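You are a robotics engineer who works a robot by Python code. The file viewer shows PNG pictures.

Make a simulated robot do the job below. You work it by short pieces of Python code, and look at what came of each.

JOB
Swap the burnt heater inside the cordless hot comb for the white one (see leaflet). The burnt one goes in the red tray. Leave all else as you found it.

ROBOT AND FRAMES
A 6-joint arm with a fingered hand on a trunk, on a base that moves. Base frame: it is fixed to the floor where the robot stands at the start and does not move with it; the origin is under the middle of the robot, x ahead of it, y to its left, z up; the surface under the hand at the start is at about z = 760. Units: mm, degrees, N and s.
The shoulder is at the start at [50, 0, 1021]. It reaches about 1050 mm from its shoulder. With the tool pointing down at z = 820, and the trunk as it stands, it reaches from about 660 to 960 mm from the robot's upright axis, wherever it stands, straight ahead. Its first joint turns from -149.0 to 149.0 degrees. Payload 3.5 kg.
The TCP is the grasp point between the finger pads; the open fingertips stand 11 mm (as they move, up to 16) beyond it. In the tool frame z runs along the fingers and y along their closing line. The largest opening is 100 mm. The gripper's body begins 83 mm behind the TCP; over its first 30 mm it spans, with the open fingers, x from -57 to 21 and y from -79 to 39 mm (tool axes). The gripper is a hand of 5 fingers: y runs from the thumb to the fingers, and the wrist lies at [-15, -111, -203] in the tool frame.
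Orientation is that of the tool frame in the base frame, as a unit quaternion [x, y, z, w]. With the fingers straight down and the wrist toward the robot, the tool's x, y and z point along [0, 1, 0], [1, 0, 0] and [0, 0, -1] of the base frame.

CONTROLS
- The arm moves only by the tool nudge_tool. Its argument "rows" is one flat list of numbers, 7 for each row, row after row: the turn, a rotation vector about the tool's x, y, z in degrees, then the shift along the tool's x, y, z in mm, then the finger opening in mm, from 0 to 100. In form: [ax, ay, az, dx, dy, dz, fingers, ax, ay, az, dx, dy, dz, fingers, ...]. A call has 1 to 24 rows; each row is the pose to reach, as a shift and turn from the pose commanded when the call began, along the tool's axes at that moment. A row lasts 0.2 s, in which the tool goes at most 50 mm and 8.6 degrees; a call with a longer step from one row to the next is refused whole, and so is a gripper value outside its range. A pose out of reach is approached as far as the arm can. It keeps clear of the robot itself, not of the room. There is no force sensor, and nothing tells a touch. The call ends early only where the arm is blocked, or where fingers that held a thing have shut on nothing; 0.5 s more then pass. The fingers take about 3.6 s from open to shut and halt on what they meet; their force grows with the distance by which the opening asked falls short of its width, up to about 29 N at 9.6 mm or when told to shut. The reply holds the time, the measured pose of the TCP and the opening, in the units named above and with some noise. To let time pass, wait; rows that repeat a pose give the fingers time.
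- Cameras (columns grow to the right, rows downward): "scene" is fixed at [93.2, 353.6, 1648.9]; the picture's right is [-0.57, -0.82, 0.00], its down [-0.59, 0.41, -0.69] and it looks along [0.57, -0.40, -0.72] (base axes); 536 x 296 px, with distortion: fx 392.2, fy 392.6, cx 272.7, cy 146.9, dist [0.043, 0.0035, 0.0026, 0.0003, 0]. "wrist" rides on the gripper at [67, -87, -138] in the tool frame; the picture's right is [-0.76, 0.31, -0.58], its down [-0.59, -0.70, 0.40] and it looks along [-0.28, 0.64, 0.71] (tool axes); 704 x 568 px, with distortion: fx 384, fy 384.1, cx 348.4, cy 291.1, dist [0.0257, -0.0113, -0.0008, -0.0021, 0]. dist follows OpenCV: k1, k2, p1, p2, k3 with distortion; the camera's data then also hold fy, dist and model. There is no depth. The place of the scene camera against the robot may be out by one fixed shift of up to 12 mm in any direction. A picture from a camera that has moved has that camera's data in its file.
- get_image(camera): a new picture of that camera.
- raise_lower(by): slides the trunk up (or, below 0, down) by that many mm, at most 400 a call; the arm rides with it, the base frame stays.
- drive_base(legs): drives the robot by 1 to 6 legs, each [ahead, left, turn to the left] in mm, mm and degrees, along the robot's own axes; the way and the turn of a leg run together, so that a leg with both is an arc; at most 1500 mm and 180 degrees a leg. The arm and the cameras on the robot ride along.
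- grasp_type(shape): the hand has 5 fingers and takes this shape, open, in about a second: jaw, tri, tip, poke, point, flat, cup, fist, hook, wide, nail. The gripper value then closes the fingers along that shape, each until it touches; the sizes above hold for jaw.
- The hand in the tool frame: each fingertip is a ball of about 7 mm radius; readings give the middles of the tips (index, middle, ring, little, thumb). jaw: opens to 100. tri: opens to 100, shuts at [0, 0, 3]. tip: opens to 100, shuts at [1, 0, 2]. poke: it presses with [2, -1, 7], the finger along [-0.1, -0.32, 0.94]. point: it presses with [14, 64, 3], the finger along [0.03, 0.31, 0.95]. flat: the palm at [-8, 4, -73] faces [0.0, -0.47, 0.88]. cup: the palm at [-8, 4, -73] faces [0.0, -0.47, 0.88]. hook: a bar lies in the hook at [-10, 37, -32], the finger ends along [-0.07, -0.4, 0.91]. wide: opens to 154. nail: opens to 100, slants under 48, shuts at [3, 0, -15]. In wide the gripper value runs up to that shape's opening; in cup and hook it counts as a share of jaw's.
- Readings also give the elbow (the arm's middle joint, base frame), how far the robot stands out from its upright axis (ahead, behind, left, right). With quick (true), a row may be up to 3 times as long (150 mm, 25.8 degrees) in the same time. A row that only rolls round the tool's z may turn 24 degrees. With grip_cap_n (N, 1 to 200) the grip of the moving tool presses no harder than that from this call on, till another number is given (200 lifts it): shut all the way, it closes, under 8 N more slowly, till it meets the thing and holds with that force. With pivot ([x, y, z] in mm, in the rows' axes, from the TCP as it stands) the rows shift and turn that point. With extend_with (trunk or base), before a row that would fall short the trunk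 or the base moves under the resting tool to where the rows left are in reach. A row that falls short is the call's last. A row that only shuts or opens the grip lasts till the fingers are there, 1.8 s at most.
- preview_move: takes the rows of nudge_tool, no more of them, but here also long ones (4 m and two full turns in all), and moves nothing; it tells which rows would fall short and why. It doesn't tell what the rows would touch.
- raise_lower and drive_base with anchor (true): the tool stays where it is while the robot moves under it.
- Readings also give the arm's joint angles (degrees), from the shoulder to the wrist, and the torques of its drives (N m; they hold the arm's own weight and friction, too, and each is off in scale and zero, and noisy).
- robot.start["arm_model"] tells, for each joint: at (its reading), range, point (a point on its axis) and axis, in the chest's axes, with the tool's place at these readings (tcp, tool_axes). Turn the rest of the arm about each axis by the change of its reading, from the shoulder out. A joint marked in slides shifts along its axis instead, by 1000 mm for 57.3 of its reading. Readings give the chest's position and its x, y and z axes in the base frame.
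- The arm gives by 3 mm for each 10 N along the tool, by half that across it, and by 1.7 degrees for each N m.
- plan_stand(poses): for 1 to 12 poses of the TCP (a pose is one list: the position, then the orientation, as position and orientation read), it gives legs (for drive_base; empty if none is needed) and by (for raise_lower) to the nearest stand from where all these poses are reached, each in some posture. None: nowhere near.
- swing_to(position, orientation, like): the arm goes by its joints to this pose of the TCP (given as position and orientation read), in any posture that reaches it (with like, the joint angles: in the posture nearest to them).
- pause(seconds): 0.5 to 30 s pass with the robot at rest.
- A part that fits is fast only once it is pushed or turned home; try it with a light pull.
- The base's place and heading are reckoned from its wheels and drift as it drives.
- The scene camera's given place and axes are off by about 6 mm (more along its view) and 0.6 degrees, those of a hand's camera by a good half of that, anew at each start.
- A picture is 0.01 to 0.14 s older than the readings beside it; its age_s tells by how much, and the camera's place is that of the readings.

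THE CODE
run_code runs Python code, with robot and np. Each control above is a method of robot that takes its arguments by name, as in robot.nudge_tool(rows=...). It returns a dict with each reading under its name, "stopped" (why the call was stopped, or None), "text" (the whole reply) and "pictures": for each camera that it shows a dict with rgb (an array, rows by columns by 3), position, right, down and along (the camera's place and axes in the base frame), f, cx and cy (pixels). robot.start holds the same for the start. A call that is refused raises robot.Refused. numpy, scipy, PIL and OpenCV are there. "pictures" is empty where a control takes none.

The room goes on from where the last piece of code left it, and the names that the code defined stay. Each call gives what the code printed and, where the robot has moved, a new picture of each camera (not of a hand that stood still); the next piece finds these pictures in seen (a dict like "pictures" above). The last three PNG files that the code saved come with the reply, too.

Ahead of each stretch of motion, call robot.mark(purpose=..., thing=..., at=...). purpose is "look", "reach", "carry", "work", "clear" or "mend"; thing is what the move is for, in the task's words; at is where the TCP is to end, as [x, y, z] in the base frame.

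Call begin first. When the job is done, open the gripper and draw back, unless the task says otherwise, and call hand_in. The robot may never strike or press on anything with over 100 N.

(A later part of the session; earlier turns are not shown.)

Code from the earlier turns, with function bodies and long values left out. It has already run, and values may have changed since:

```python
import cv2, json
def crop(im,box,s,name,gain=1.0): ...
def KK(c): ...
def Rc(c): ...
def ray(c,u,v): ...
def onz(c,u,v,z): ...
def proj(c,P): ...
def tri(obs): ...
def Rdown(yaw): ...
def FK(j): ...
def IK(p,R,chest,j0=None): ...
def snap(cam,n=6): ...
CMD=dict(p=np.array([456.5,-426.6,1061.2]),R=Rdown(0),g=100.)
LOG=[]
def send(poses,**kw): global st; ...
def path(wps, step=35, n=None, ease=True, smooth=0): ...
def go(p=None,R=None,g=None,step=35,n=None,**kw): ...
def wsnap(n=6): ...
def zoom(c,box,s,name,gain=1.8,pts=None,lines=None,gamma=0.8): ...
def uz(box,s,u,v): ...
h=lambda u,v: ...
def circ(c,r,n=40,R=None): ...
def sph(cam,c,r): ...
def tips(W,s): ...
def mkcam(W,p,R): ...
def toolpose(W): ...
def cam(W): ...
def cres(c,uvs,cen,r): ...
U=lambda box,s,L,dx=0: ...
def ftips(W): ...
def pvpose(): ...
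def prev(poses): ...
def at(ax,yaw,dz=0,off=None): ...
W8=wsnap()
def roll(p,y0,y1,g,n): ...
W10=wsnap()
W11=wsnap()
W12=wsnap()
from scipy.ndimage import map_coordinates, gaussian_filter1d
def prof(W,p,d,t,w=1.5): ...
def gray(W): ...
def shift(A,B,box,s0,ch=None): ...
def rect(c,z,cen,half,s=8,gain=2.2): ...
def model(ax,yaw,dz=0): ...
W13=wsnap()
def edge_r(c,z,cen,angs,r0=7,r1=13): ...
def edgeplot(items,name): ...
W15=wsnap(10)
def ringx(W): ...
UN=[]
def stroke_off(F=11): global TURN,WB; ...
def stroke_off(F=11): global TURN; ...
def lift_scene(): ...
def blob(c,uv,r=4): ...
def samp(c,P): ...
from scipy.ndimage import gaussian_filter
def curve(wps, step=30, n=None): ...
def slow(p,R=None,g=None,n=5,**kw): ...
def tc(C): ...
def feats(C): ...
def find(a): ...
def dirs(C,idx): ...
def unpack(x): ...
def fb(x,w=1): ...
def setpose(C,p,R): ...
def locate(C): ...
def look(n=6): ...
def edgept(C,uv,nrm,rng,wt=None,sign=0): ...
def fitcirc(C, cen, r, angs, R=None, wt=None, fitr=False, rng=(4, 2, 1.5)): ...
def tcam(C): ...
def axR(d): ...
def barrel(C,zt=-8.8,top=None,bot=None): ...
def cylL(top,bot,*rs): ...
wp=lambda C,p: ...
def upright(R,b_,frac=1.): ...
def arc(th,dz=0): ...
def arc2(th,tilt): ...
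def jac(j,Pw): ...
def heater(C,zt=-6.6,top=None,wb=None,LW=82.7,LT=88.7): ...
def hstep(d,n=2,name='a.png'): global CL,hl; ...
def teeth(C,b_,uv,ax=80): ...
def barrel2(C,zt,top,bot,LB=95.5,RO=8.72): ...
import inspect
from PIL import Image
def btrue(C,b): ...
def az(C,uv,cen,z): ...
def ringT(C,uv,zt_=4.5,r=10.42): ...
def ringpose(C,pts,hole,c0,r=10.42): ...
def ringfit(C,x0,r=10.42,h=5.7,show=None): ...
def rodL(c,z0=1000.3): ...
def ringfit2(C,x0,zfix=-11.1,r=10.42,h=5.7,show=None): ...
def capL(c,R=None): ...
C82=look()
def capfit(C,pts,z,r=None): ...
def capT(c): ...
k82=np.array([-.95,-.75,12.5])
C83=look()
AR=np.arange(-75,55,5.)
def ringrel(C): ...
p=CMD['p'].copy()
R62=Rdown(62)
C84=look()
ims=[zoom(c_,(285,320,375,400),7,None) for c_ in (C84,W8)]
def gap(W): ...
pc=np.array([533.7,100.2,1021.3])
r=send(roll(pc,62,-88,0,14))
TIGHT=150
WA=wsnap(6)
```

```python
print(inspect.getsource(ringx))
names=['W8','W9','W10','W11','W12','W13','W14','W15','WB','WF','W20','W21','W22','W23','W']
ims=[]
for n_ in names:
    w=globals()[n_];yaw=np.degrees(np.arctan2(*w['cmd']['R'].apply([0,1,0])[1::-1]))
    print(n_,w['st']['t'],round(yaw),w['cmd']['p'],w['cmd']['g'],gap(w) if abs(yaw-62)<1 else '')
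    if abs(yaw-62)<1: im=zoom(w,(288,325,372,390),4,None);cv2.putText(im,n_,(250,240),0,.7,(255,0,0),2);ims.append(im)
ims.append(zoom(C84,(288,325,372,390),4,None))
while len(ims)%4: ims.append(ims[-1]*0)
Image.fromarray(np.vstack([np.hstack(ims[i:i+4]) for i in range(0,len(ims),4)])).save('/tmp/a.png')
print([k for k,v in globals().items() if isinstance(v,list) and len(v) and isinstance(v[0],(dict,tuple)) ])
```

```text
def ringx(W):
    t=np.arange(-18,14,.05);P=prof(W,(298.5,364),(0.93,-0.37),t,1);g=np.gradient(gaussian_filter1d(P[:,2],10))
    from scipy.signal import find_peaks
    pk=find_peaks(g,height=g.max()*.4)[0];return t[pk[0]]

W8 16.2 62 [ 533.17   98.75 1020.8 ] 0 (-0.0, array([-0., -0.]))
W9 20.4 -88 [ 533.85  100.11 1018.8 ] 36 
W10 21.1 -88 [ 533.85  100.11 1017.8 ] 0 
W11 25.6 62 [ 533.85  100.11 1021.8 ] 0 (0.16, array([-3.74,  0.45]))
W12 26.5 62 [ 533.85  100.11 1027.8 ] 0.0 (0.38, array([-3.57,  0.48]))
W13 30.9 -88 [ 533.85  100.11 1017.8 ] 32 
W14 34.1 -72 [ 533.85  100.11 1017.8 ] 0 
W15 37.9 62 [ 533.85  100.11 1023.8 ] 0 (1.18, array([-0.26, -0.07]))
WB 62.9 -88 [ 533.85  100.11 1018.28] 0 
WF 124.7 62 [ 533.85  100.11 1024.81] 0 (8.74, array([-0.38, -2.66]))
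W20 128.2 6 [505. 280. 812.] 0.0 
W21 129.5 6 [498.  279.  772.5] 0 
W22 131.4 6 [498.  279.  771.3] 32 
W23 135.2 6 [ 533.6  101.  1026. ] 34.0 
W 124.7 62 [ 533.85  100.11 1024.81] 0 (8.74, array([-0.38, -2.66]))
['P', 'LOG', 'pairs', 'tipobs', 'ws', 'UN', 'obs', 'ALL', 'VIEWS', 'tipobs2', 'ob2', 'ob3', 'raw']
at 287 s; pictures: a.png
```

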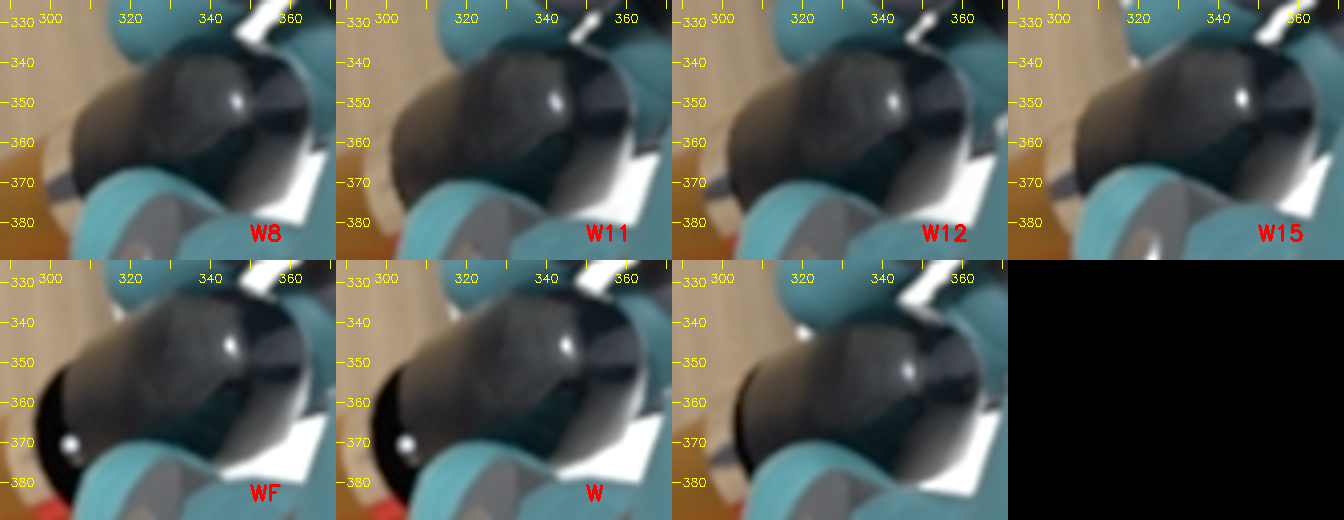

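```python
print(type(UN[0]),len(UN), [type(u) for u in UN[0]] if isinstance(UN[0],tuple) else '')
UW=[u if isinstance(u,dict) else [v for v in u if isinstance(v,dict)][0] for u in UN]
def gap2(W):
    # ring's lower edge to the cap's highlight, along the axis in the picture
    from scipy.ndimage import center_of_mass
    g=gaussian_filter(W['rgb'].sum(2),.7);sub=g[342:358,340:353];iy,ix=np.unravel_index(sub.argmax(),sub.shape);iy+=342;ix+=340
    w_=np.clip(g[iy-3:iy+4,ix-3:ix+4]-.6*g[iy,ix],0,None);cy,cx=center_of_mass(w_);h=np.array([ix-3+cx,iy-3+cy])
    u=np.array([.93,-.37]);t=np.arange(-66,-36,.05);P=prof(W,tuple(h),tuple(u),t,1);gb=np.gradient(gaussian_filter1d(P[:,2],10));gr=np.gradient(gaussian_filter1d(P.sum(1),10))
    i1=gr.argmin();i0=gb[:i1].argmax();return np.round([-t[i0],-t[i1]],2),h
ims=[]
for w in [W8,W11,W12,W15]+UW+[C84]:
    print(w['st']['t'],gap(w),gap2(w));ims.append(zoom(w,(288,325,372,390),4,None))
while len(ims)%4: ims.append(ims[-1]*0)
Image.fromarray(np.vstack([np.hstack(ims[i:i+4]) for i in range(0,len(ims),4)])).save('/tmp/a.png')
```

```text
<class 'dict'> 9 
16.2 (-0.0, array([-0., -0.])) (array([52.1 , 44.65]), array([346.83, 349.98]))
25.6 (0.16, array([-3.74,  0.45])) (array([51.85, 44.65]), array([342.53, 350.18]))
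26.5 (0.38, array([-3.57,  0.48])) (array([52.2 , 44.85]), array([342.95, 350.06]))
37.9 (1.18, array([-0.26, -0.07])) (array([52.9 , 45.15]), array([345.98, 349.07]))
47.4 (0.57, array([-3.2 , -9.47])) (array([51.65, 44.1 ]), array([341.47, 340.16]))
57.0 (0.98, array([-2.69, -9.94])) (array([52.25, 44.65]), array([342.26, 340.17]))
66.6 (1.69, array([-4.59, -0.56])) (array([53.25, 45.6 ]), array([341.38, 349.05]))
76.9 (2.83, array([-3.77, -2.06])) (array([54.15, 46.5 ]), array([341.94, 347.42]))
86.3 (2.86, array([-2.62, -1.22])) (array([54.4, 46.6]), array([343.33, 348.58]))
95.9 (3.04, array([-1.99, -1.04])) (array([54.55, 46.75]), array([343.86, 348.88]))
105.6 (3.25, array([-5.12, -0.43])) (array([54.05, 46.5 ]), array([340.05, 349.06]))
115.0 (3.32, array([0.25, 0.34])) (array([55.8, 48.3]), array([347.04, 350.51]))
124.7 (8.74, array([-0.38, -2.66])) (array([60.35, 52.95]), array([345.13, 345.93]))
284.2 (1.83, array([-0.36,  1.25])) (array([54.75, 46.95]), array([346.67, 352.31]))
at 287 s; pictures: a.png
```

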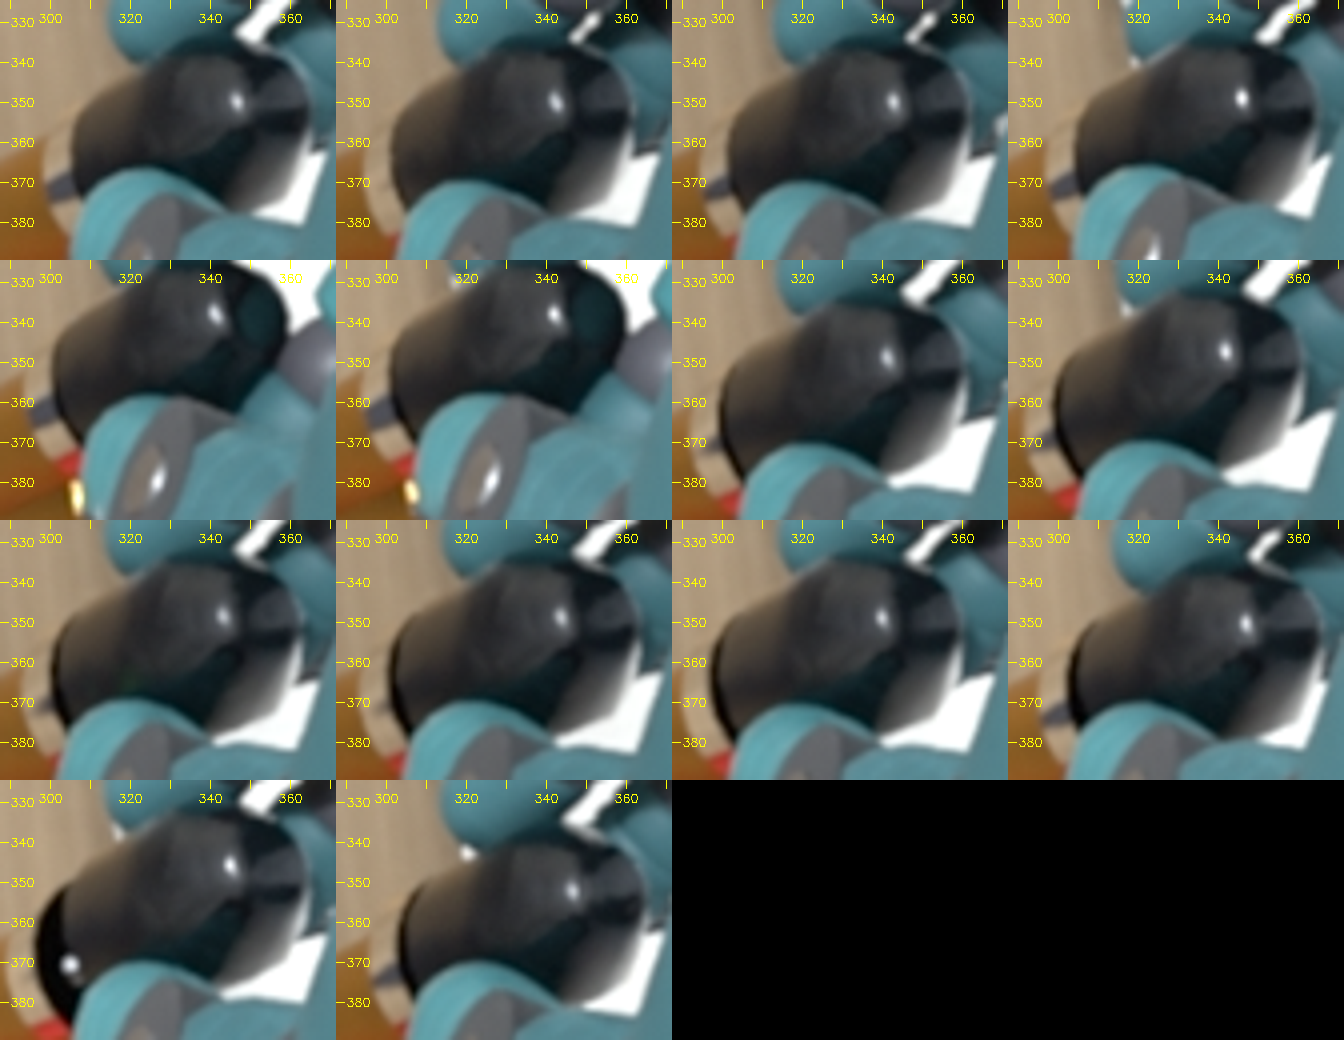

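```python
ON=[]
def stroke_on(F=11,y1=-88,n=12):
    global TIGHT
    zc=1021.0-TIGHT/360*.65
    pa=CMD['p'].copy();pb=np.array([533.7,100.2,zc]);y0=np.degrees(np.arctan2(*CMD['R'].apply([0,1,0])[1::-1]))
    robot.mark(purpose='work',thing='cap of the cordless hot comb (screw on)',at=[float(v) for v in pb])
    send([(pa,CMD['R'],31)]+roll(pb+[0,0,.6],y0,62,31,11)+[(pb+[0,0,.6],R62,0)],grip_cap_n=F)
    W=wsnap(6)
    try: g=gap2(W)
    except Exception as ex: g=ex
    r=send(roll(pb,62,y1,0,n));W2_=wsnap(6);print('TIGHT',TIGHT,'gap',g,r['fingertips'][0],r['fingertips'][1],r['fingertips'][4]);TIGHT+=62-y1
    ON.append((W,W2_));return r
def showON(k):
    a=np.hstack([zoom(w[0],(288,325,372,390),4,None) for w in ON[-k:]]);b=np.hstack([zoom(w[1],(288,325,372,390),4,None) for w in ON[-k:]])
    Image.fromarray(np.vstack([a,b])).save('/tmp/a.png')
for i in range(3):
    r=stroke_on()
    if r['stopped']: break
showON(3)
```

```text
t 292.9 cmd [ 533.7   100.2  1021.33] meas-cmd [ 1.5  -0.8  -1.43] rot [ 0.    0.   -0.35] grip 14.8 stopped None tq [0.26, 12.03, 0.36, 12.34, 1.08, 0.59, 0.09]
t 295.8 cmd [ 533.7   100.2  1020.73] meas-cmd [-0.1   1.   -1.73] rot [-0.23 -0.12  0.18] grip 12.7 stopped None tq [-0.19, 11.28, -0.41, 9.89, -0.79, -0.24, -0.06]
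TIGHT 150 gap (array([54.9 , 47.15]), array([345.74, 348.71])) [8.1, 12.3, 2.8] [-10.0, 11.8, 3.2] [-1.1, -15.6, 2.1]
t 301.1 cmd [ 533.7   100.2  1021.06] meas-cmd [ 0.8  -0.1  -1.96] rot [ 0.03  0.11 -0.02] grip 13.1 stopped None tq [-0.46, 10.78, 0.09, 13.19, 1.08, 0.82, 0.04]
t 304.3 cmd [ 533.7   100.2  1020.46] meas-cmd [ 1.7  -1.   -2.06] rot [ 0.    0.   -0.17] grip 11.8 stopped None tq [-0.12, 13.16, -0.43, 10.83, -1.11, 0.02, -0.07]
TIGHT 300 gap (array([54.5 , 46.95]), array([345.96, 348.79])) [8.9, 10.6, 3.4] [-8.1, 12.1, 4.3] [-1.6, -16.5, 3.6]
t 309.8 cmd [ 533.7   100.2  1020.79] meas-cmd [ 2.1  -1.   -2.89] rot [0.03 0.11 0.09] grip 13.8 stopped None tq [-0.21, 10.7, -0.11, 12.73, 0.98, 0.72, 0.09]
t 312.7 cmd [ 533.7   100.2  1020.19] meas-cmd [ 1.7  -1.   -2.29] rot [-0.11 -0.   -0.05] grip 13.2 stopped None tq [0.0, 12.71, 0.32, 10.79, -1.09, -0.18, -0.04]
TIGHT 450 gap (array([54.7, 46.8]), array([348.07, 348.07])) [7.8, 14.5, 4.2] [-7.8, 14.1, 3.8] [-0.1, -16.3, 2.7]
at 313 s; pictures: scene, wrist, a.png
```

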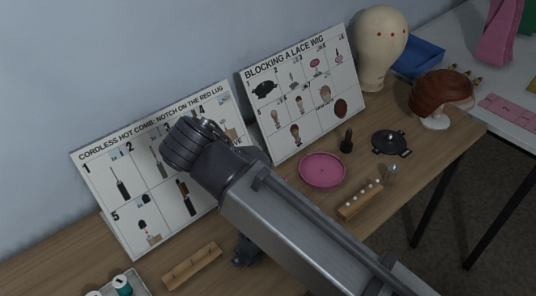

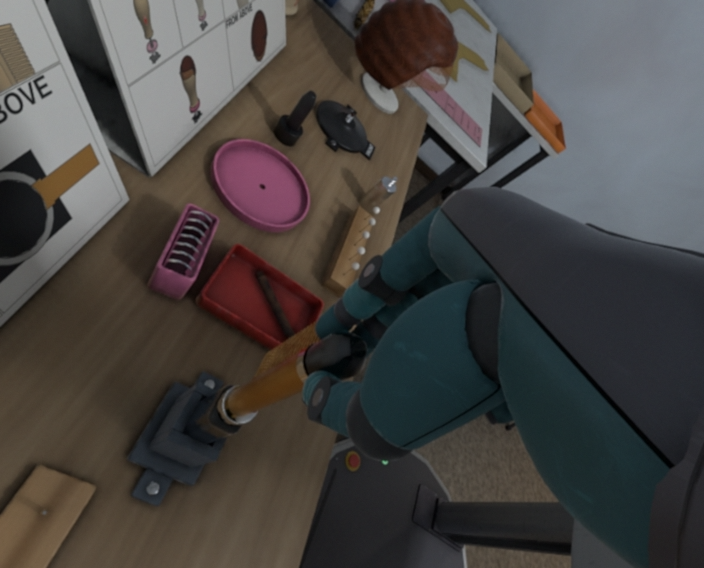

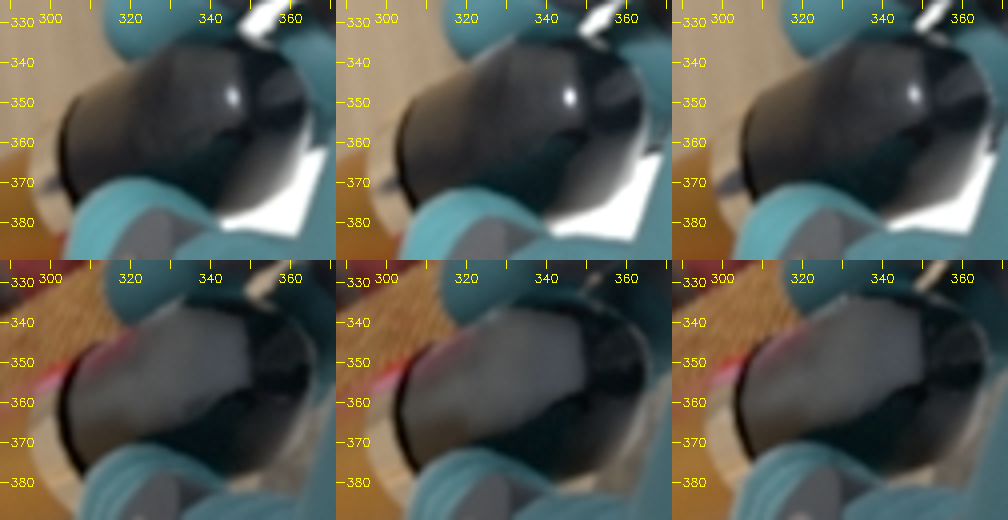

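```python
def band(W):
    out=[]
    for y in (358,361,364):
        t=np.arange(-12,12,.05);P=prof(W,(305,y),(1,-.15),t,1).sum(1);g=np.gradient(gaussian_filter1d(P,8));i1=g.argmin()
        lv=P[min(i1+120,len(P)-1)];out.append(np.clip(1-P[i1:i1+120]/lv,0,1).sum()*.05)
    return round(float(np.mean(out)),2)
print([band(w) for w in [WA]+[o[1] for o in ON]],'ref',[band(w) for w in (W10,W13,WB)])
def stroke_on(F=11,y1=-88,n=12):
    global TIGHT
    zc=1021.6-min(TIGHT,1600)/360*.65
    pa=CMD['p'].copy();pb=np.array([533.5,100.3,zc]);y0=np.degrees(np.arctan2(*CMD['R'].apply([0,1,0])[1::-1]))
    robot.mark(purpose='work',thing='cap of the cordless hot comb (screw on)',at=[float(v) for v in pb])
    send([(pa,CMD['R'],31)]+roll(pb,y0,62,31,11)+[(pb,R62,0)],grip_cap_n=F)
    W=wsnap(6)
    try: g=gap2(W)
    except Exception as ex: g=ex
    P=roll(pb,62,y1,0,n);P=[(p-[0,0,.6+1.2*(i+1)/n],R,g_) for i,(p,R,g_) in enumerate(P)]
    r=send(P);W2_=wsnap(6);print('TIGHT',TIGHT,'gap',g,'band',band(W2_),r['fingertips'][0],r['fingertips'][1],r['fingertips'][4]);TIGHT+=62-y1
    ON.append((W,W2_));return r
for i in range(4):
    r=stroke_on()
    if r['stopped']: break
showON(4)
```

```text
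[2.67, 2.65, 2.16, 1.82] ref [0.49, 0.43, 0.45]
t 318.4 cmd [ 533.5   100.3  1020.52] meas-cmd [ 1.3   0.6  -1.52] rot [-0.19  0.17  0.09] grip 12.7 stopped None tq [-0.68, 11.34, 0.32, 12.51, 1.23, 0.52, -0.05]
t 321.3 cmd [ 533.5   100.3  1018.72] meas-cmd [ 1.    1.8  -0.42] rot [-0.23 -0.   -0.28] grip 12.3 stopped None tq [1.16, 10.18, 0.05, 7.57, -0.5, -0.31, 0.05]
TIGHT 600 gap (array([53.75, 46.15]), array([345.94, 349.55])) band 1.32 [9.5, 12.6, 3.3] [-8.9, 11.7, 3.2] [-0.4, -14.8, 3.2]
t 326.7 cmd [ 533.5   100.3  1020.25] meas-cmd [ 1.5  -0.2  -2.45] rot [ 0.14  0.08 -0.24] grip 12.2 stopped None tq [-0.27, 11.14, -0.63, 11.64, 1.03, 0.57, 0.03]
t 329.5 cmd [ 533.5   100.3  1018.45] meas-cmd [ 0.9  -0.5  -1.45] rot [-0.11 -0.   -0.17] grip 10.9 stopped None tq [0.46, 11.17, -0.25, 8.06, -0.91, -0.15, 0.0]
TIGHT 750 gap (array([53.8 , 46.05]), array([347.08, 350.  ])) band 0.88 [8.8, 10.7, 3.2] [-8.8, 12.8, 2.5] [0.0, -14.7, 2.6]
t 335.6 cmd [ 533.5   100.3  1019.98] meas-cmd [ 0.9  -0.1  -1.88] rot [0.03 0.11 0.09] grip 16.2 stopped None tq [-0.6, 10.87, 0.02, 11.86, 1.06, 0.7, 0.08]
t 338.4 cmd [ 533.5   100.3  1018.18] meas-cmd [ 0.    1.1  -1.28] rot [-0.23 -0.12 -0.17] grip 14.8 stopped None tq [0.25, 10.95, 0.04, 6.55, -0.6, -0.47, -0.05]
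TIGHT 900 gap (array([53.2 , 45.55]), array([347.47, 350.36])) band 0.7 [8.1, 11.5, 3.4] [-9.8, 13.0, 3.0] [-1.4, -15.1, 1.7]
t 344.1 cmd [ 533.5  100.3 1019.7] meas-cmd [-0.2  0.7 -2.3] rot [-0.08  0.14 -0.13] grip 16.0 stopped None tq [-0.13, 11.7, -0.39, 12.23, 1.04, 0.78, -0.02]
t 347.1 cmd [ 533.5  100.3 1017.9] meas-cmd [ 0.7  0.  -0.2] rot [ 0.01 -0.34 -0.4 ] grip 12.9 stopped None tq [-0.02, 10.25, -0.33, 9.77, -0.69, -0.12, -0.01]
TIGHT 1050 gap (array([52.75, 45.3 ]), array([347.87, 349.48])) band 0.42 [9.0, 12.9, 3.3] [-8.5, 13.2, 2.5] [0.5, -14.9, 2.2]
at 347 s; pictures: scene, wrist, a.png
```

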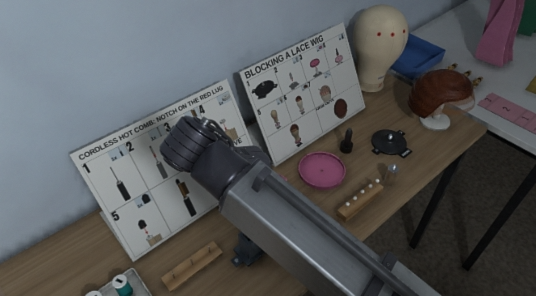

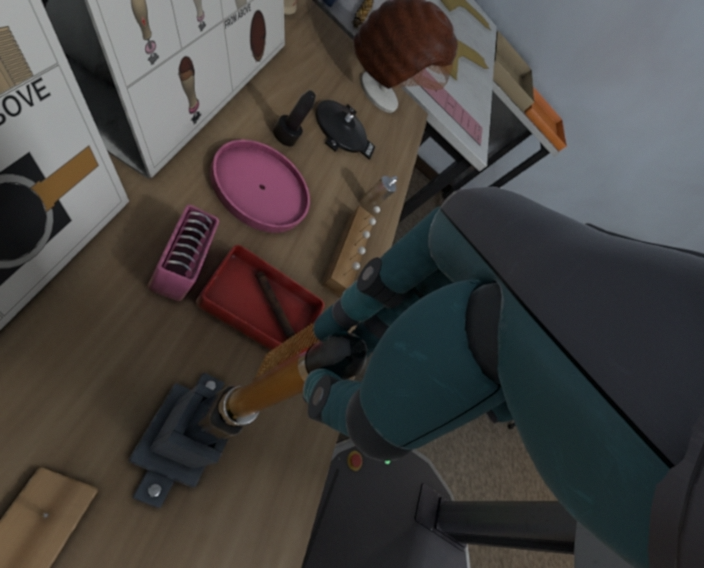

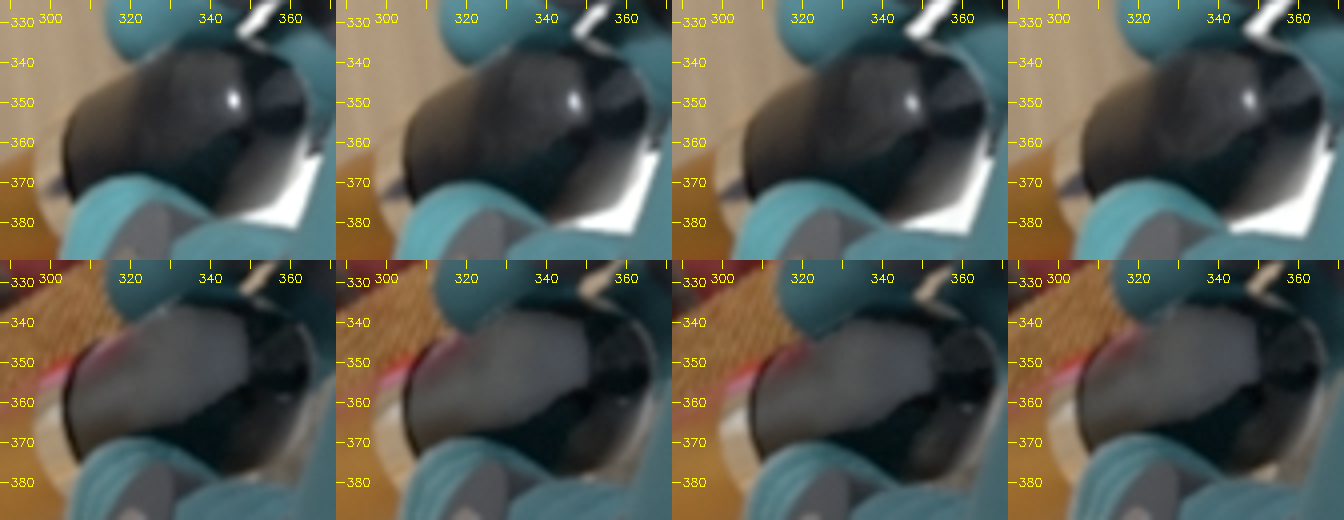

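```python
for c,r in LOG[:12]: print(r['t'],c['p'],c['g'],r['gripper_width'],r['fingertips'][0],r['fingertips'][1],r['fingertips'][4],r['joint torques'])
r=stroke_on(F=14)
showON(3)
Image.fromarray(np.hstack([zoom(w[1],(190,300,380,450),3.5,None) for w in ON[-2:]])).save('/tmp/b.png')
def state(w):
    W,V=w
    print('teeth',shift(WA,V,(258,335,300,362),(0,0))[0],'collar',shift(WA,V,(212,385,245,425),(0,0))[0],'stand',shift(WA,V,(140,470,170,505),(0,0))[0],'thumb',shift(W,V,(312,385,332,410),(0,0))[0],'index',shift(W,V,(358,252,384,288),(0,0))[0],V['st']['joint torques'][4:])
for w in ON: state(w)
```

```text
6.5 [ 455.   90. 1065.] 60.0 59.5 [8.6, 38.4, 3.4] [-9.3, 38.0, 4.1] [-0.5, -38.1, 3.1] [0.46, 8.15, -0.48, 17.1, 0.13, 1.12, -0.02]
7.7 [ 533.  109. 1060.] 60.0 59.5 [8.6, 38.4, 3.4] [-9.3, 38.0, 4.1] [-0.5, -38.1, 3.1] [0.01, 10.72, -0.43, 14.84, 0.06, 1.35, 0.0]
9.2 [ 533.   100.7 1020. ] 38.0 38.3 [8.1, 24.0, 4.0] [-8.9, 23.6, 3.6] [0.0, -25.8, 1.8] [-0.14, 10.52, -0.28, 14.27, -0.03, 1.03, -0.01]
10.1 [ 532.5   99.4 1018.8] 30.0 30.4 [8.7, 24.9, 4.3] [-9.1, 22.6, 3.8] [0.1, -21.8, 3.3] [-0.4, 10.74, -0.44, 13.39, -0.05, 1.03, 0.02]
11.7 [ 532.5   99.4 1018.8] 0.0 14.6 [9.4, 13.8, 3.6] [-8.8, 14.3, 2.8] [1.3, -14.2, 1.7] [-0.15, 11.0, -0.47, 13.57, -0.07, 1.23, 0.0]
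13.0 [ 532.5   99.4 1036.8] 0.0 12.6 [8.5, 13.0, 2.8] [-9.9, 12.6, 3.1] [0.1, -13.8, 2.5] [0.81, 11.33, -0.29, 15.57, 0.2, 1.62, -0.02]
16.2 [ 533.17   98.75 1020.8 ] 0 14.3 [8.5, 13.0, 2.8] [-10.1, 13.4, 2.8] [0.1, -13.8, 2.5] [-0.52, 13.31, -0.87, 13.52, 1.46, 0.88, 0.02]
20.4 [ 533.85  100.11 1018.8 ] 36 38.1 [8.0, 24.8, 3.2] [-10.0, 25.4, 4.7] [-0.3, -26.8, 1.9] [-0.43, 11.29, -0.45, 11.8, -1.04, -0.09, 0.08]
21.1 [ 533.85  100.11 1017.8 ] 0 23.2 [8.5, 20.3, 4.5] [-9.3, 18.3, 3.8] [0.3, -20.1, 3.0] [-0.02, 11.88, -0.15, 10.78, -0.99, -0.08, 0.08]
25.6 [ 533.85  100.11 1021.8 ] 0 10.0 [8.9, 10.4, 3.3] [-7.5, 11.7, 2.8] [0.3, -15.2, 2.9] [0.3, 13.46, -0.75, 12.97, 1.43, 0.68, 0.11]
26.5 [ 533.85  100.11 1027.8 ] 0.0 9.9 [8.9, 10.4, 3.3] [-7.5, 11.7, 2.8] [0.3, -15.2, 2.9] [-1.2, 12.58, -0.06, 13.96, 1.48, 0.67, -0.04]
30.9 [ 533.85  100.11 1017.8 ] 32 32.2 [8.8, 23.2, 3.9] [-9.1, 22.2, 3.7] [-0.4, -23.0, 2.8] [0.67, 12.34, -0.63, 9.97, -1.01, -0.07, -0.13]
t 352.6 cmd [ 533.5   100.3  1019.43] meas-cmd [ 3.3  -0.8  -1.93] rot [ 0.33 -0.08 -0.02] grip 16.7 stopped None tq [-0.73, 11.5, -0.49, 12.37, 1.12, 0.86, 0.11]
t 355.4 cmd [ 533.5   100.3  1017.63] meas-cmd [ 0.3   1.4  -0.63] rot [ 0.   -0.11  0.18] grip 12.1 stopped None tq [0.78, 10.82, -0.47, 7.9, -0.46, -0.31, -0.04]
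TIGHT 1200 gap (array([52.95, 45.25]), array([346.02, 345.87])) band 0.31 [9.2, 12.9, 3.5] [-9.7, 11.8, 3.0] [0.0, -13.1, 1.9]
teeth [-0.13  1.34] collar [-0.51  0.92] stand [-0.6   2.48] thumb [1.73 0.44] index [0.43 1.86] [-0.79, -0.24, -0.06]
teeth [0.41 0.09] collar [-0.45  0.23] stand [0.01 1.21] thumb [ 0.94 -1.69] index [ 0.56 -1.12] [-1.11, 0.02, -0.07]
teeth [0.24 0.01] collar [-0.28 -0.45] stand [-0.39  1.33] thumb [-0.66 -1.16] index [ 0.24 -0.83] [-1.09, -0.18, -0.04]
teeth [-0.63  0.65] collar [-1.03  0.86] stand [-1.6   3.29] thumb [ 0.59 -0.15] index [ 0.17 -0.96] [-0.5, -0.31, 0.05]
teeth [ 0.16 -0.14] collar [-0.46 -0.06] stand [-0.96  1.53] thumb [ 0.61 -2.84] index [0.48 0.05] [-0.91, -0.15, 0.0]
teeth [0.71 1.36] collar [1.03 1.18] stand [0.08 2.99] thumb [ 2.1  -1.56] index [1.34 0.43] [-0.6, -0.47, -0.05]
teeth [0.5  0.26] collar [0.92 0.51] stand [1.12 3.41] thumb [-0.59 -3.42] index [ 0.   -0.43] [-0.69, -0.12, -0.01]
teeth [ 0.79 -1.01] collar [ 0.95 -1.68] stand [0.67 0.39] thumb [ 1.3 -1.9] index [-1.27 -2.95] [-0.46, -0.31, -0.04]
at 355 s; pictures: scene, wrist, a.png, b.png
```

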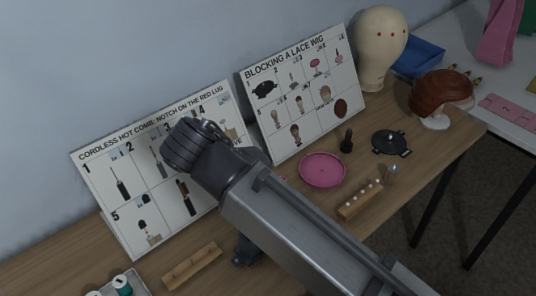

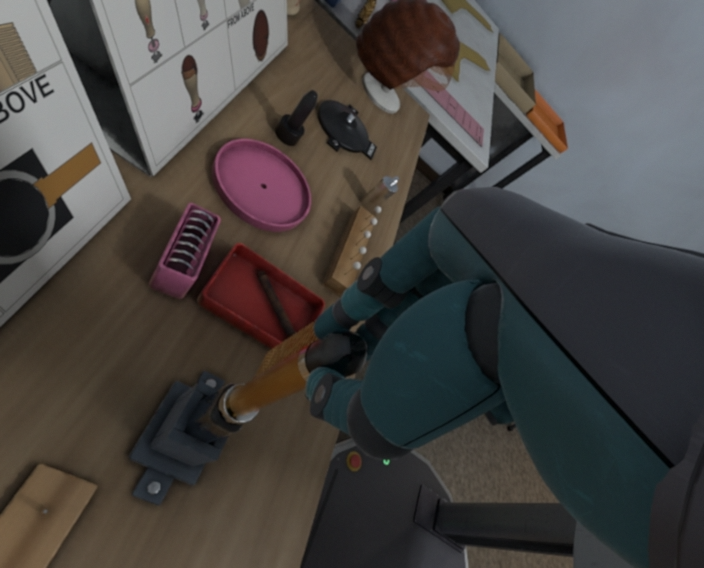

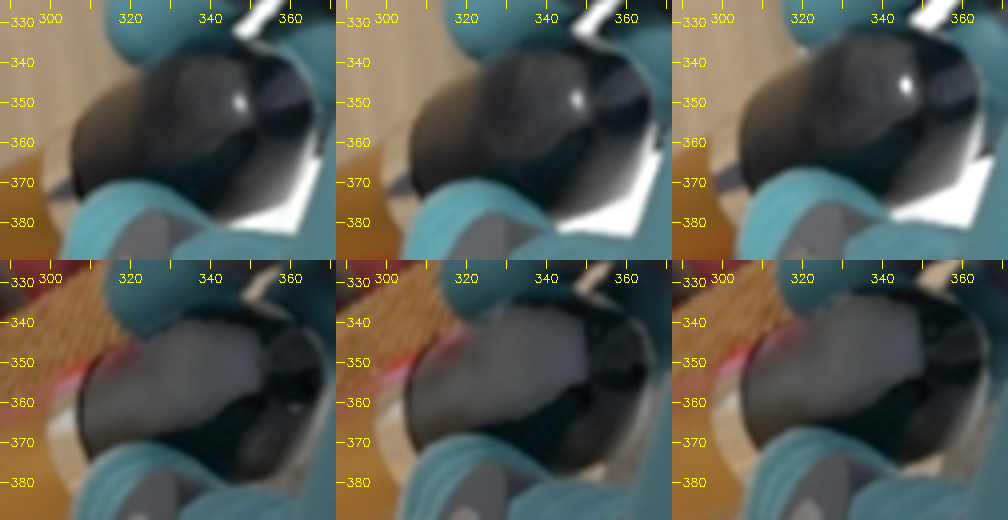

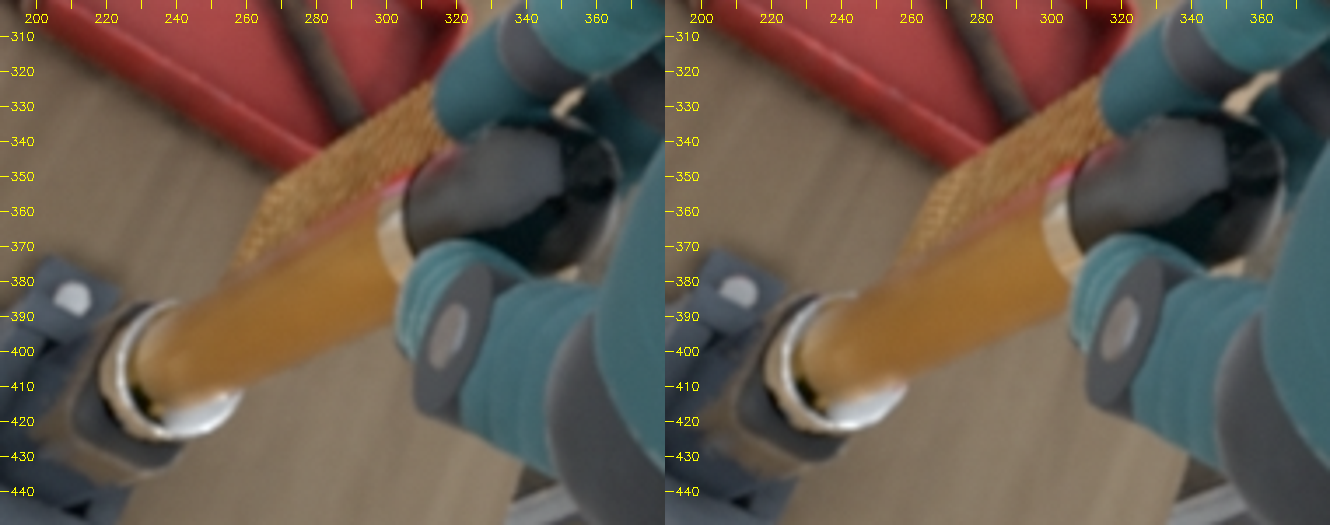

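```python
r=stroke_on(F=14)
showON(3)
Image.fromarray(np.hstack([zoom(w[1],(190,300,380,450),3.5,None) for w in ON[-2:]])).save('/tmp/b.png')
for w in ON[-3:]: state(w)
```

```text
t 360.9 cmd [ 533.5   100.3  1019.16] meas-cmd [ 0.2  -1.1  -3.06] rot [ 0.44 -0.11 -0.02] grip 14.1 stopped None tq [-0.31, 11.35, 0.03, 11.54, 1.14, 0.7, -0.06]
t 363.8 cmd [ 533.5   100.3  1017.36] meas-cmd [ 0.5   0.5  -1.86] rot [-0.11 -0.35 -0.28] grip 11.3 stopped None tq [-0.37, 10.87, 0.19, 9.61, -0.25, -0.28, -0.03]
TIGHT 1350 gap (array([52.6 , 45.05]), array([347.32, 349.  ])) band 0.3 [8.2, 10.9, 3.5] [-9.1, 12.8, 4.6] [-1.2, -15.2, 1.7]
teeth [0.5  0.26] collar [0.92 0.51] stand [1.12 3.41] thumb [-0.59 -3.42] index [ 0.   -0.43] [-0.69, -0.12, -0.01]
teeth [ 0.79 -1.01] collar [ 0.95 -1.68] stand [0.67 0.39] thumb [ 1.3 -1.9] index [-1.27 -2.95] [-0.46, -0.31, -0.04]
teeth [1.65 0.04] collar [1.84 0.04] stand [1.37 1.57] thumb [ 1.89 -0.  ] index [ 2.56 -1.38] [-0.25, -0.28, -0.03]
at 364 s; pictures: scene, wrist, a.png, b.png
```

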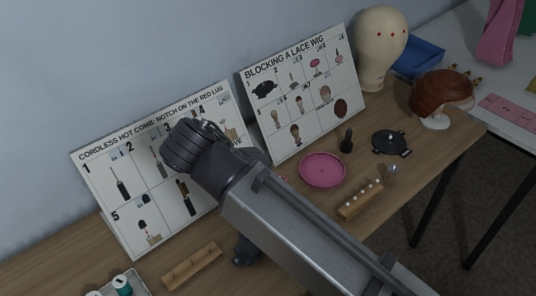

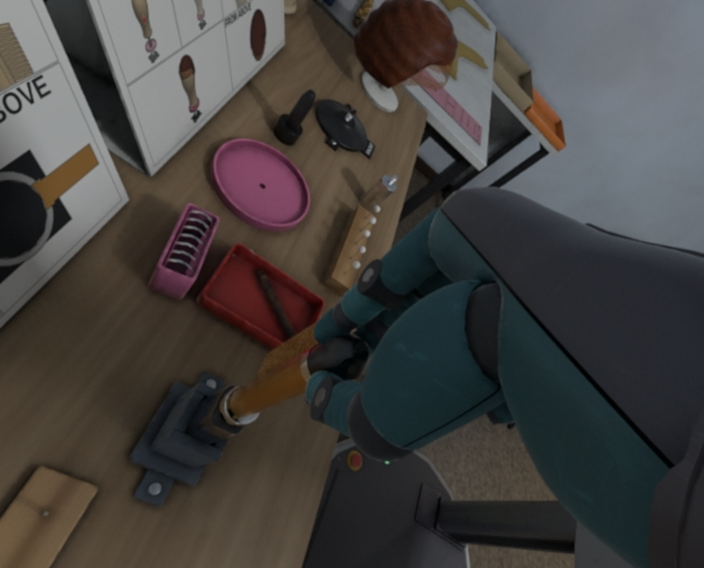

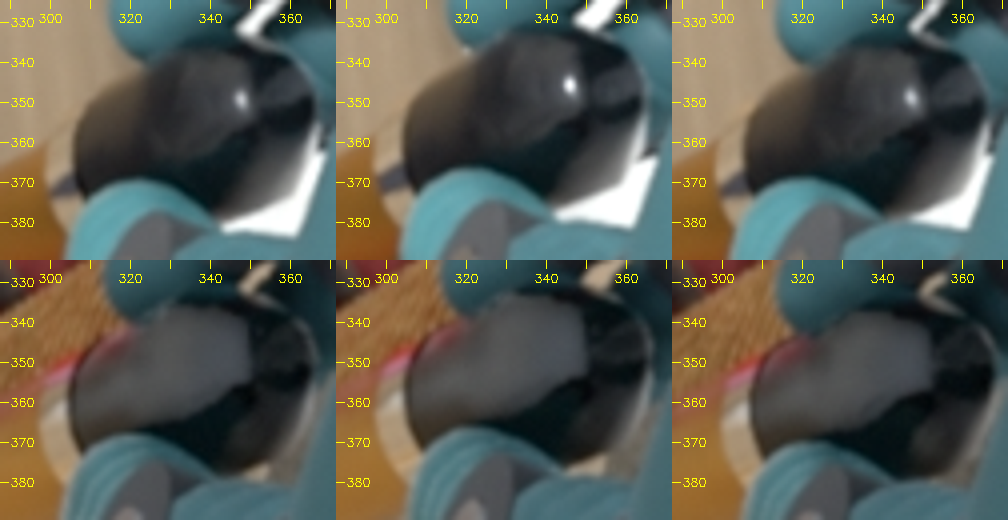

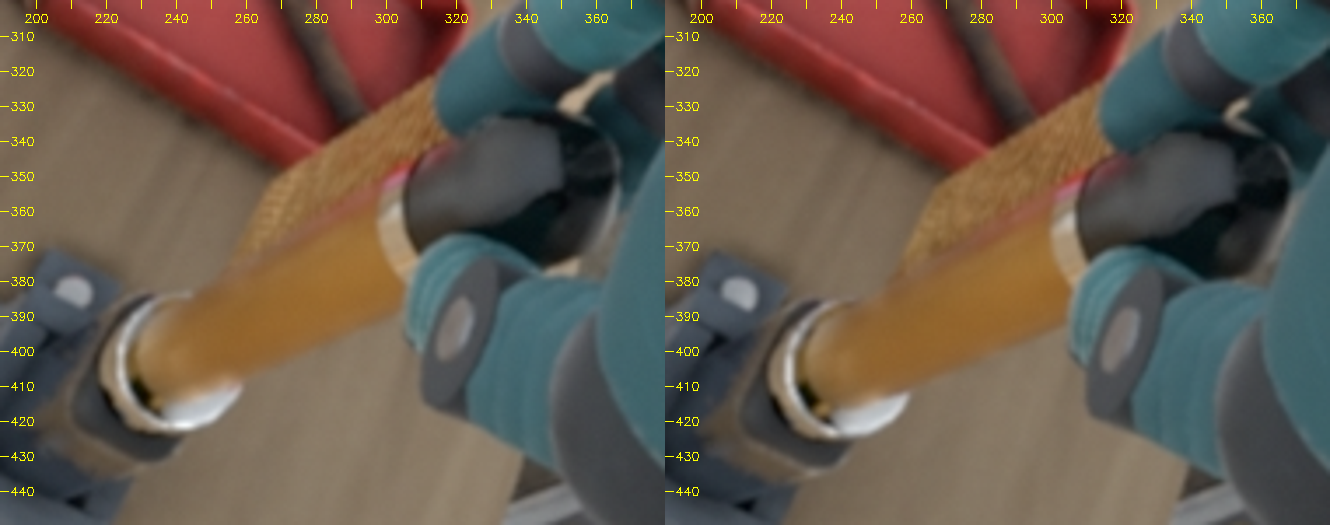

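```python
ims=[np.hstack([zoom(w[k],(295,325,375,388),6,None,gain=2.6,gamma=.7) for w in ON[-3:]]) for k in (0,1)]
Image.fromarray(np.vstack(ims)).save('/tmp/a.png')
for w in ON: print('lug',shift(ON[0][0],w[0],(228,395,242,412),(0,0))[0],'logo',shift(ON[0][0],w[0],(205,404,216,422),(0,0))[0],'teeth',shift(ON[0][0],w[0],(248,440,300,462),(0,0))[0],'stand',shift(ON[0][0],w[0],(172,482,200,508),(0,0))[0])
Image.fromarray(np.hstack([zoom(w,(170,320,380,510),3.3,None) for w in (W8,ON[-1][0])])).save('/tmp/b.png')
```

```text
lug [0. 0.] logo [0. 0.] teeth [0. 0.] stand [0. 0.]
lug [0.73 0.59] logo [ 0.55 -0.4 ] teeth [-1.44  0.41] stand [0.45 1.23]
lug [ 1.99 -0.71] logo [ 1.27 -1.01] teeth [ 0.07 -2.63] stand [0.53 0.45]
lug [1.76 0.13] logo [ 1.22 -0.62] teeth [-0.07  4.09] stand [0.9  0.45]
lug [2.36 0.56] logo [ 1.41 -0.11] teeth [0.96 0.72] stand [0.95 1.21]
lug [3.73 0.29] logo [2.51 0.19] teeth [-1.2   1.45] stand [1.63 1.29]
lug [ 3.21 -0.78] logo [ 2.81 -0.83] teeth [-0.09 -0.7 ] stand [ 1.71 -0.24]
lug [ 1.68 -0.76] logo [ 0.86 -0.46] teeth [-1.81 -0.8 ] stand [-0.41  2.37]
lug [ 2.79 -0.56] logo [ 1.84 -0.63] teeth [-1.62  0.42] stand [0.77 1.47]
at 364 s; pictures: a.png, b.png
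```

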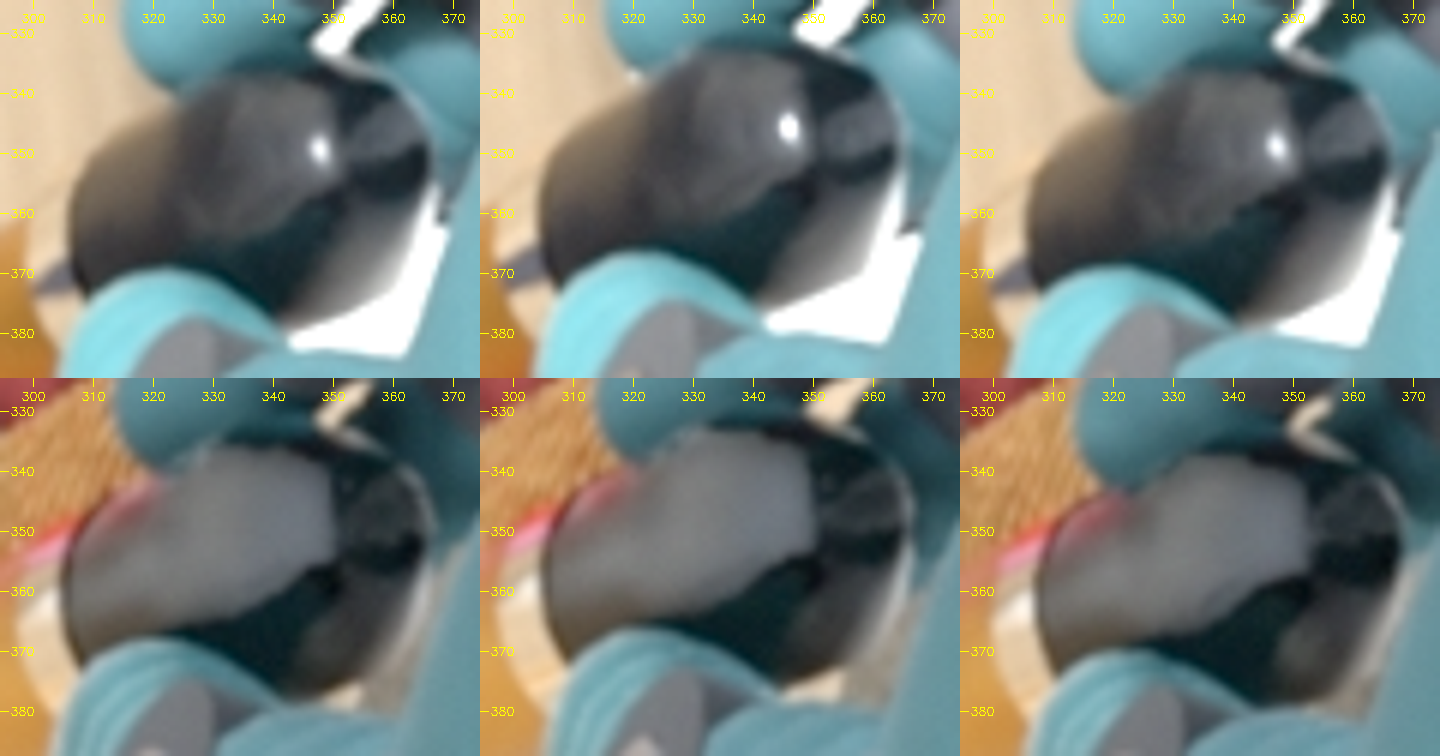

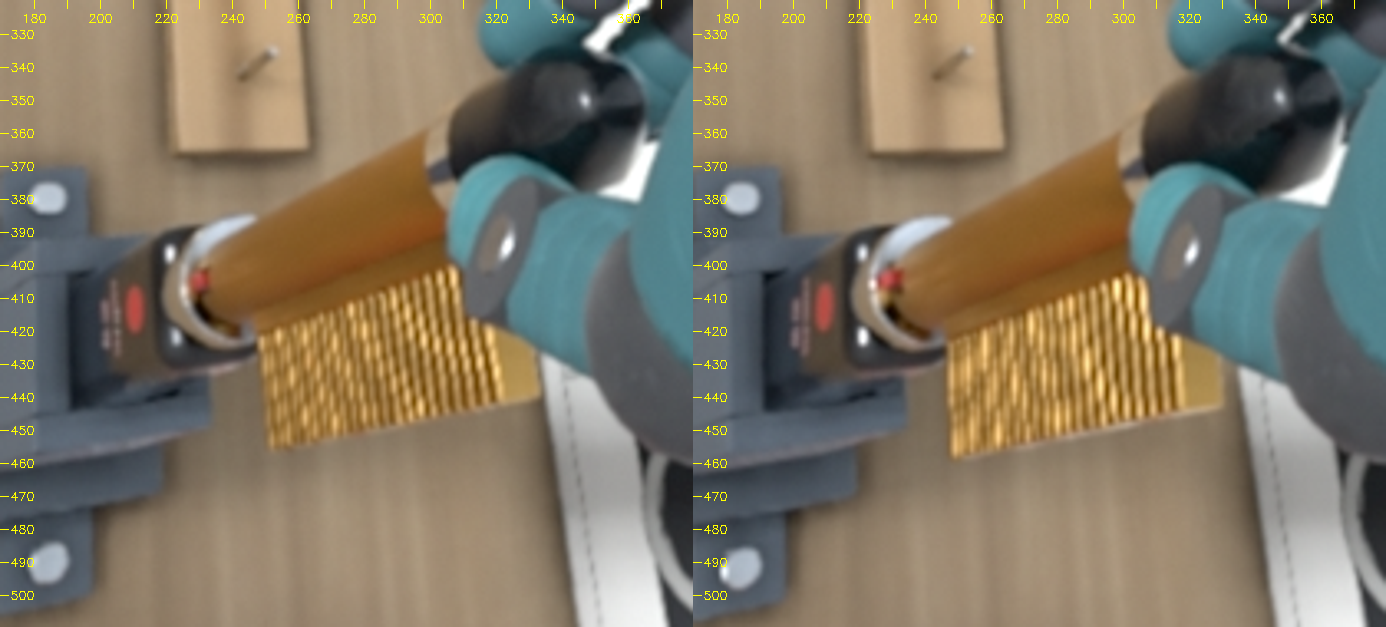

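```python
r=stroke_on(F=16,n=14)
ims=[np.hstack([zoom(w[k],(295,315,375,398),5.5,None,gain=2.6,gamma=.7) for w in ON[-3:]]) for k in (0,1)]
Image.fromarray(np.vstack(ims)).save('/tmp/a.png')
Image.fromarray(np.hstack([zoom(w[1],(190,300,380,450),3.5,None) for w in ON[-2:]])).save('/tmp/b.png')
for w in ON[-3:]: state(w)
```

```text
t 369.3 cmd [ 533.5   100.3  1018.89] meas-cmd [ 0.5  -0.2  -3.29] rot [ 0.14  0.08 -0.13] grip 15.0 stopped None tq [-0.56, 11.1, -0.52, 12.01, 1.15, 0.71, -0.04]
t 372.7 cmd [ 533.5   100.3  1017.09] meas-cmd [ 0.4   0.   -1.69] rot [ 0.   -0.23 -0.05] grip 12.9 stopped None tq [0.08, 11.71, -0.58, 10.41, -0.77, -0.08, 0.0]
TIGHT 1500 gap (array([52.25, 44.15]), array([349.03, 349.2 ])) band 0.28 [8.1, 10.7, 3.6] [-9.4, 12.7, 4.7] [-0.7, -14.9, 2.4]
teeth [ 0.79 -1.01] collar [ 0.95 -1.68] stand [0.67 0.39] thumb [ 1.3 -1.9] index [-1.27 -2.95] [-0.46, -0.31, -0.04]
teeth [1.65 0.04] collar [1.84 0.04] stand [1.37 1.57] thumb [ 1.89 -0.  ] index [ 2.56 -1.38] [-0.25, -0.28, -0.03]
teeth [ 1.92 -0.35] collar [ 1.66 -0.3 ] stand [0.17 0.84] thumb [ 0.84 -1.36] index [ 0.96 -2.42] [-0.77, -0.08, 0.0]
at 373 s; pictures: scene, wrist, a.png, b.png
```

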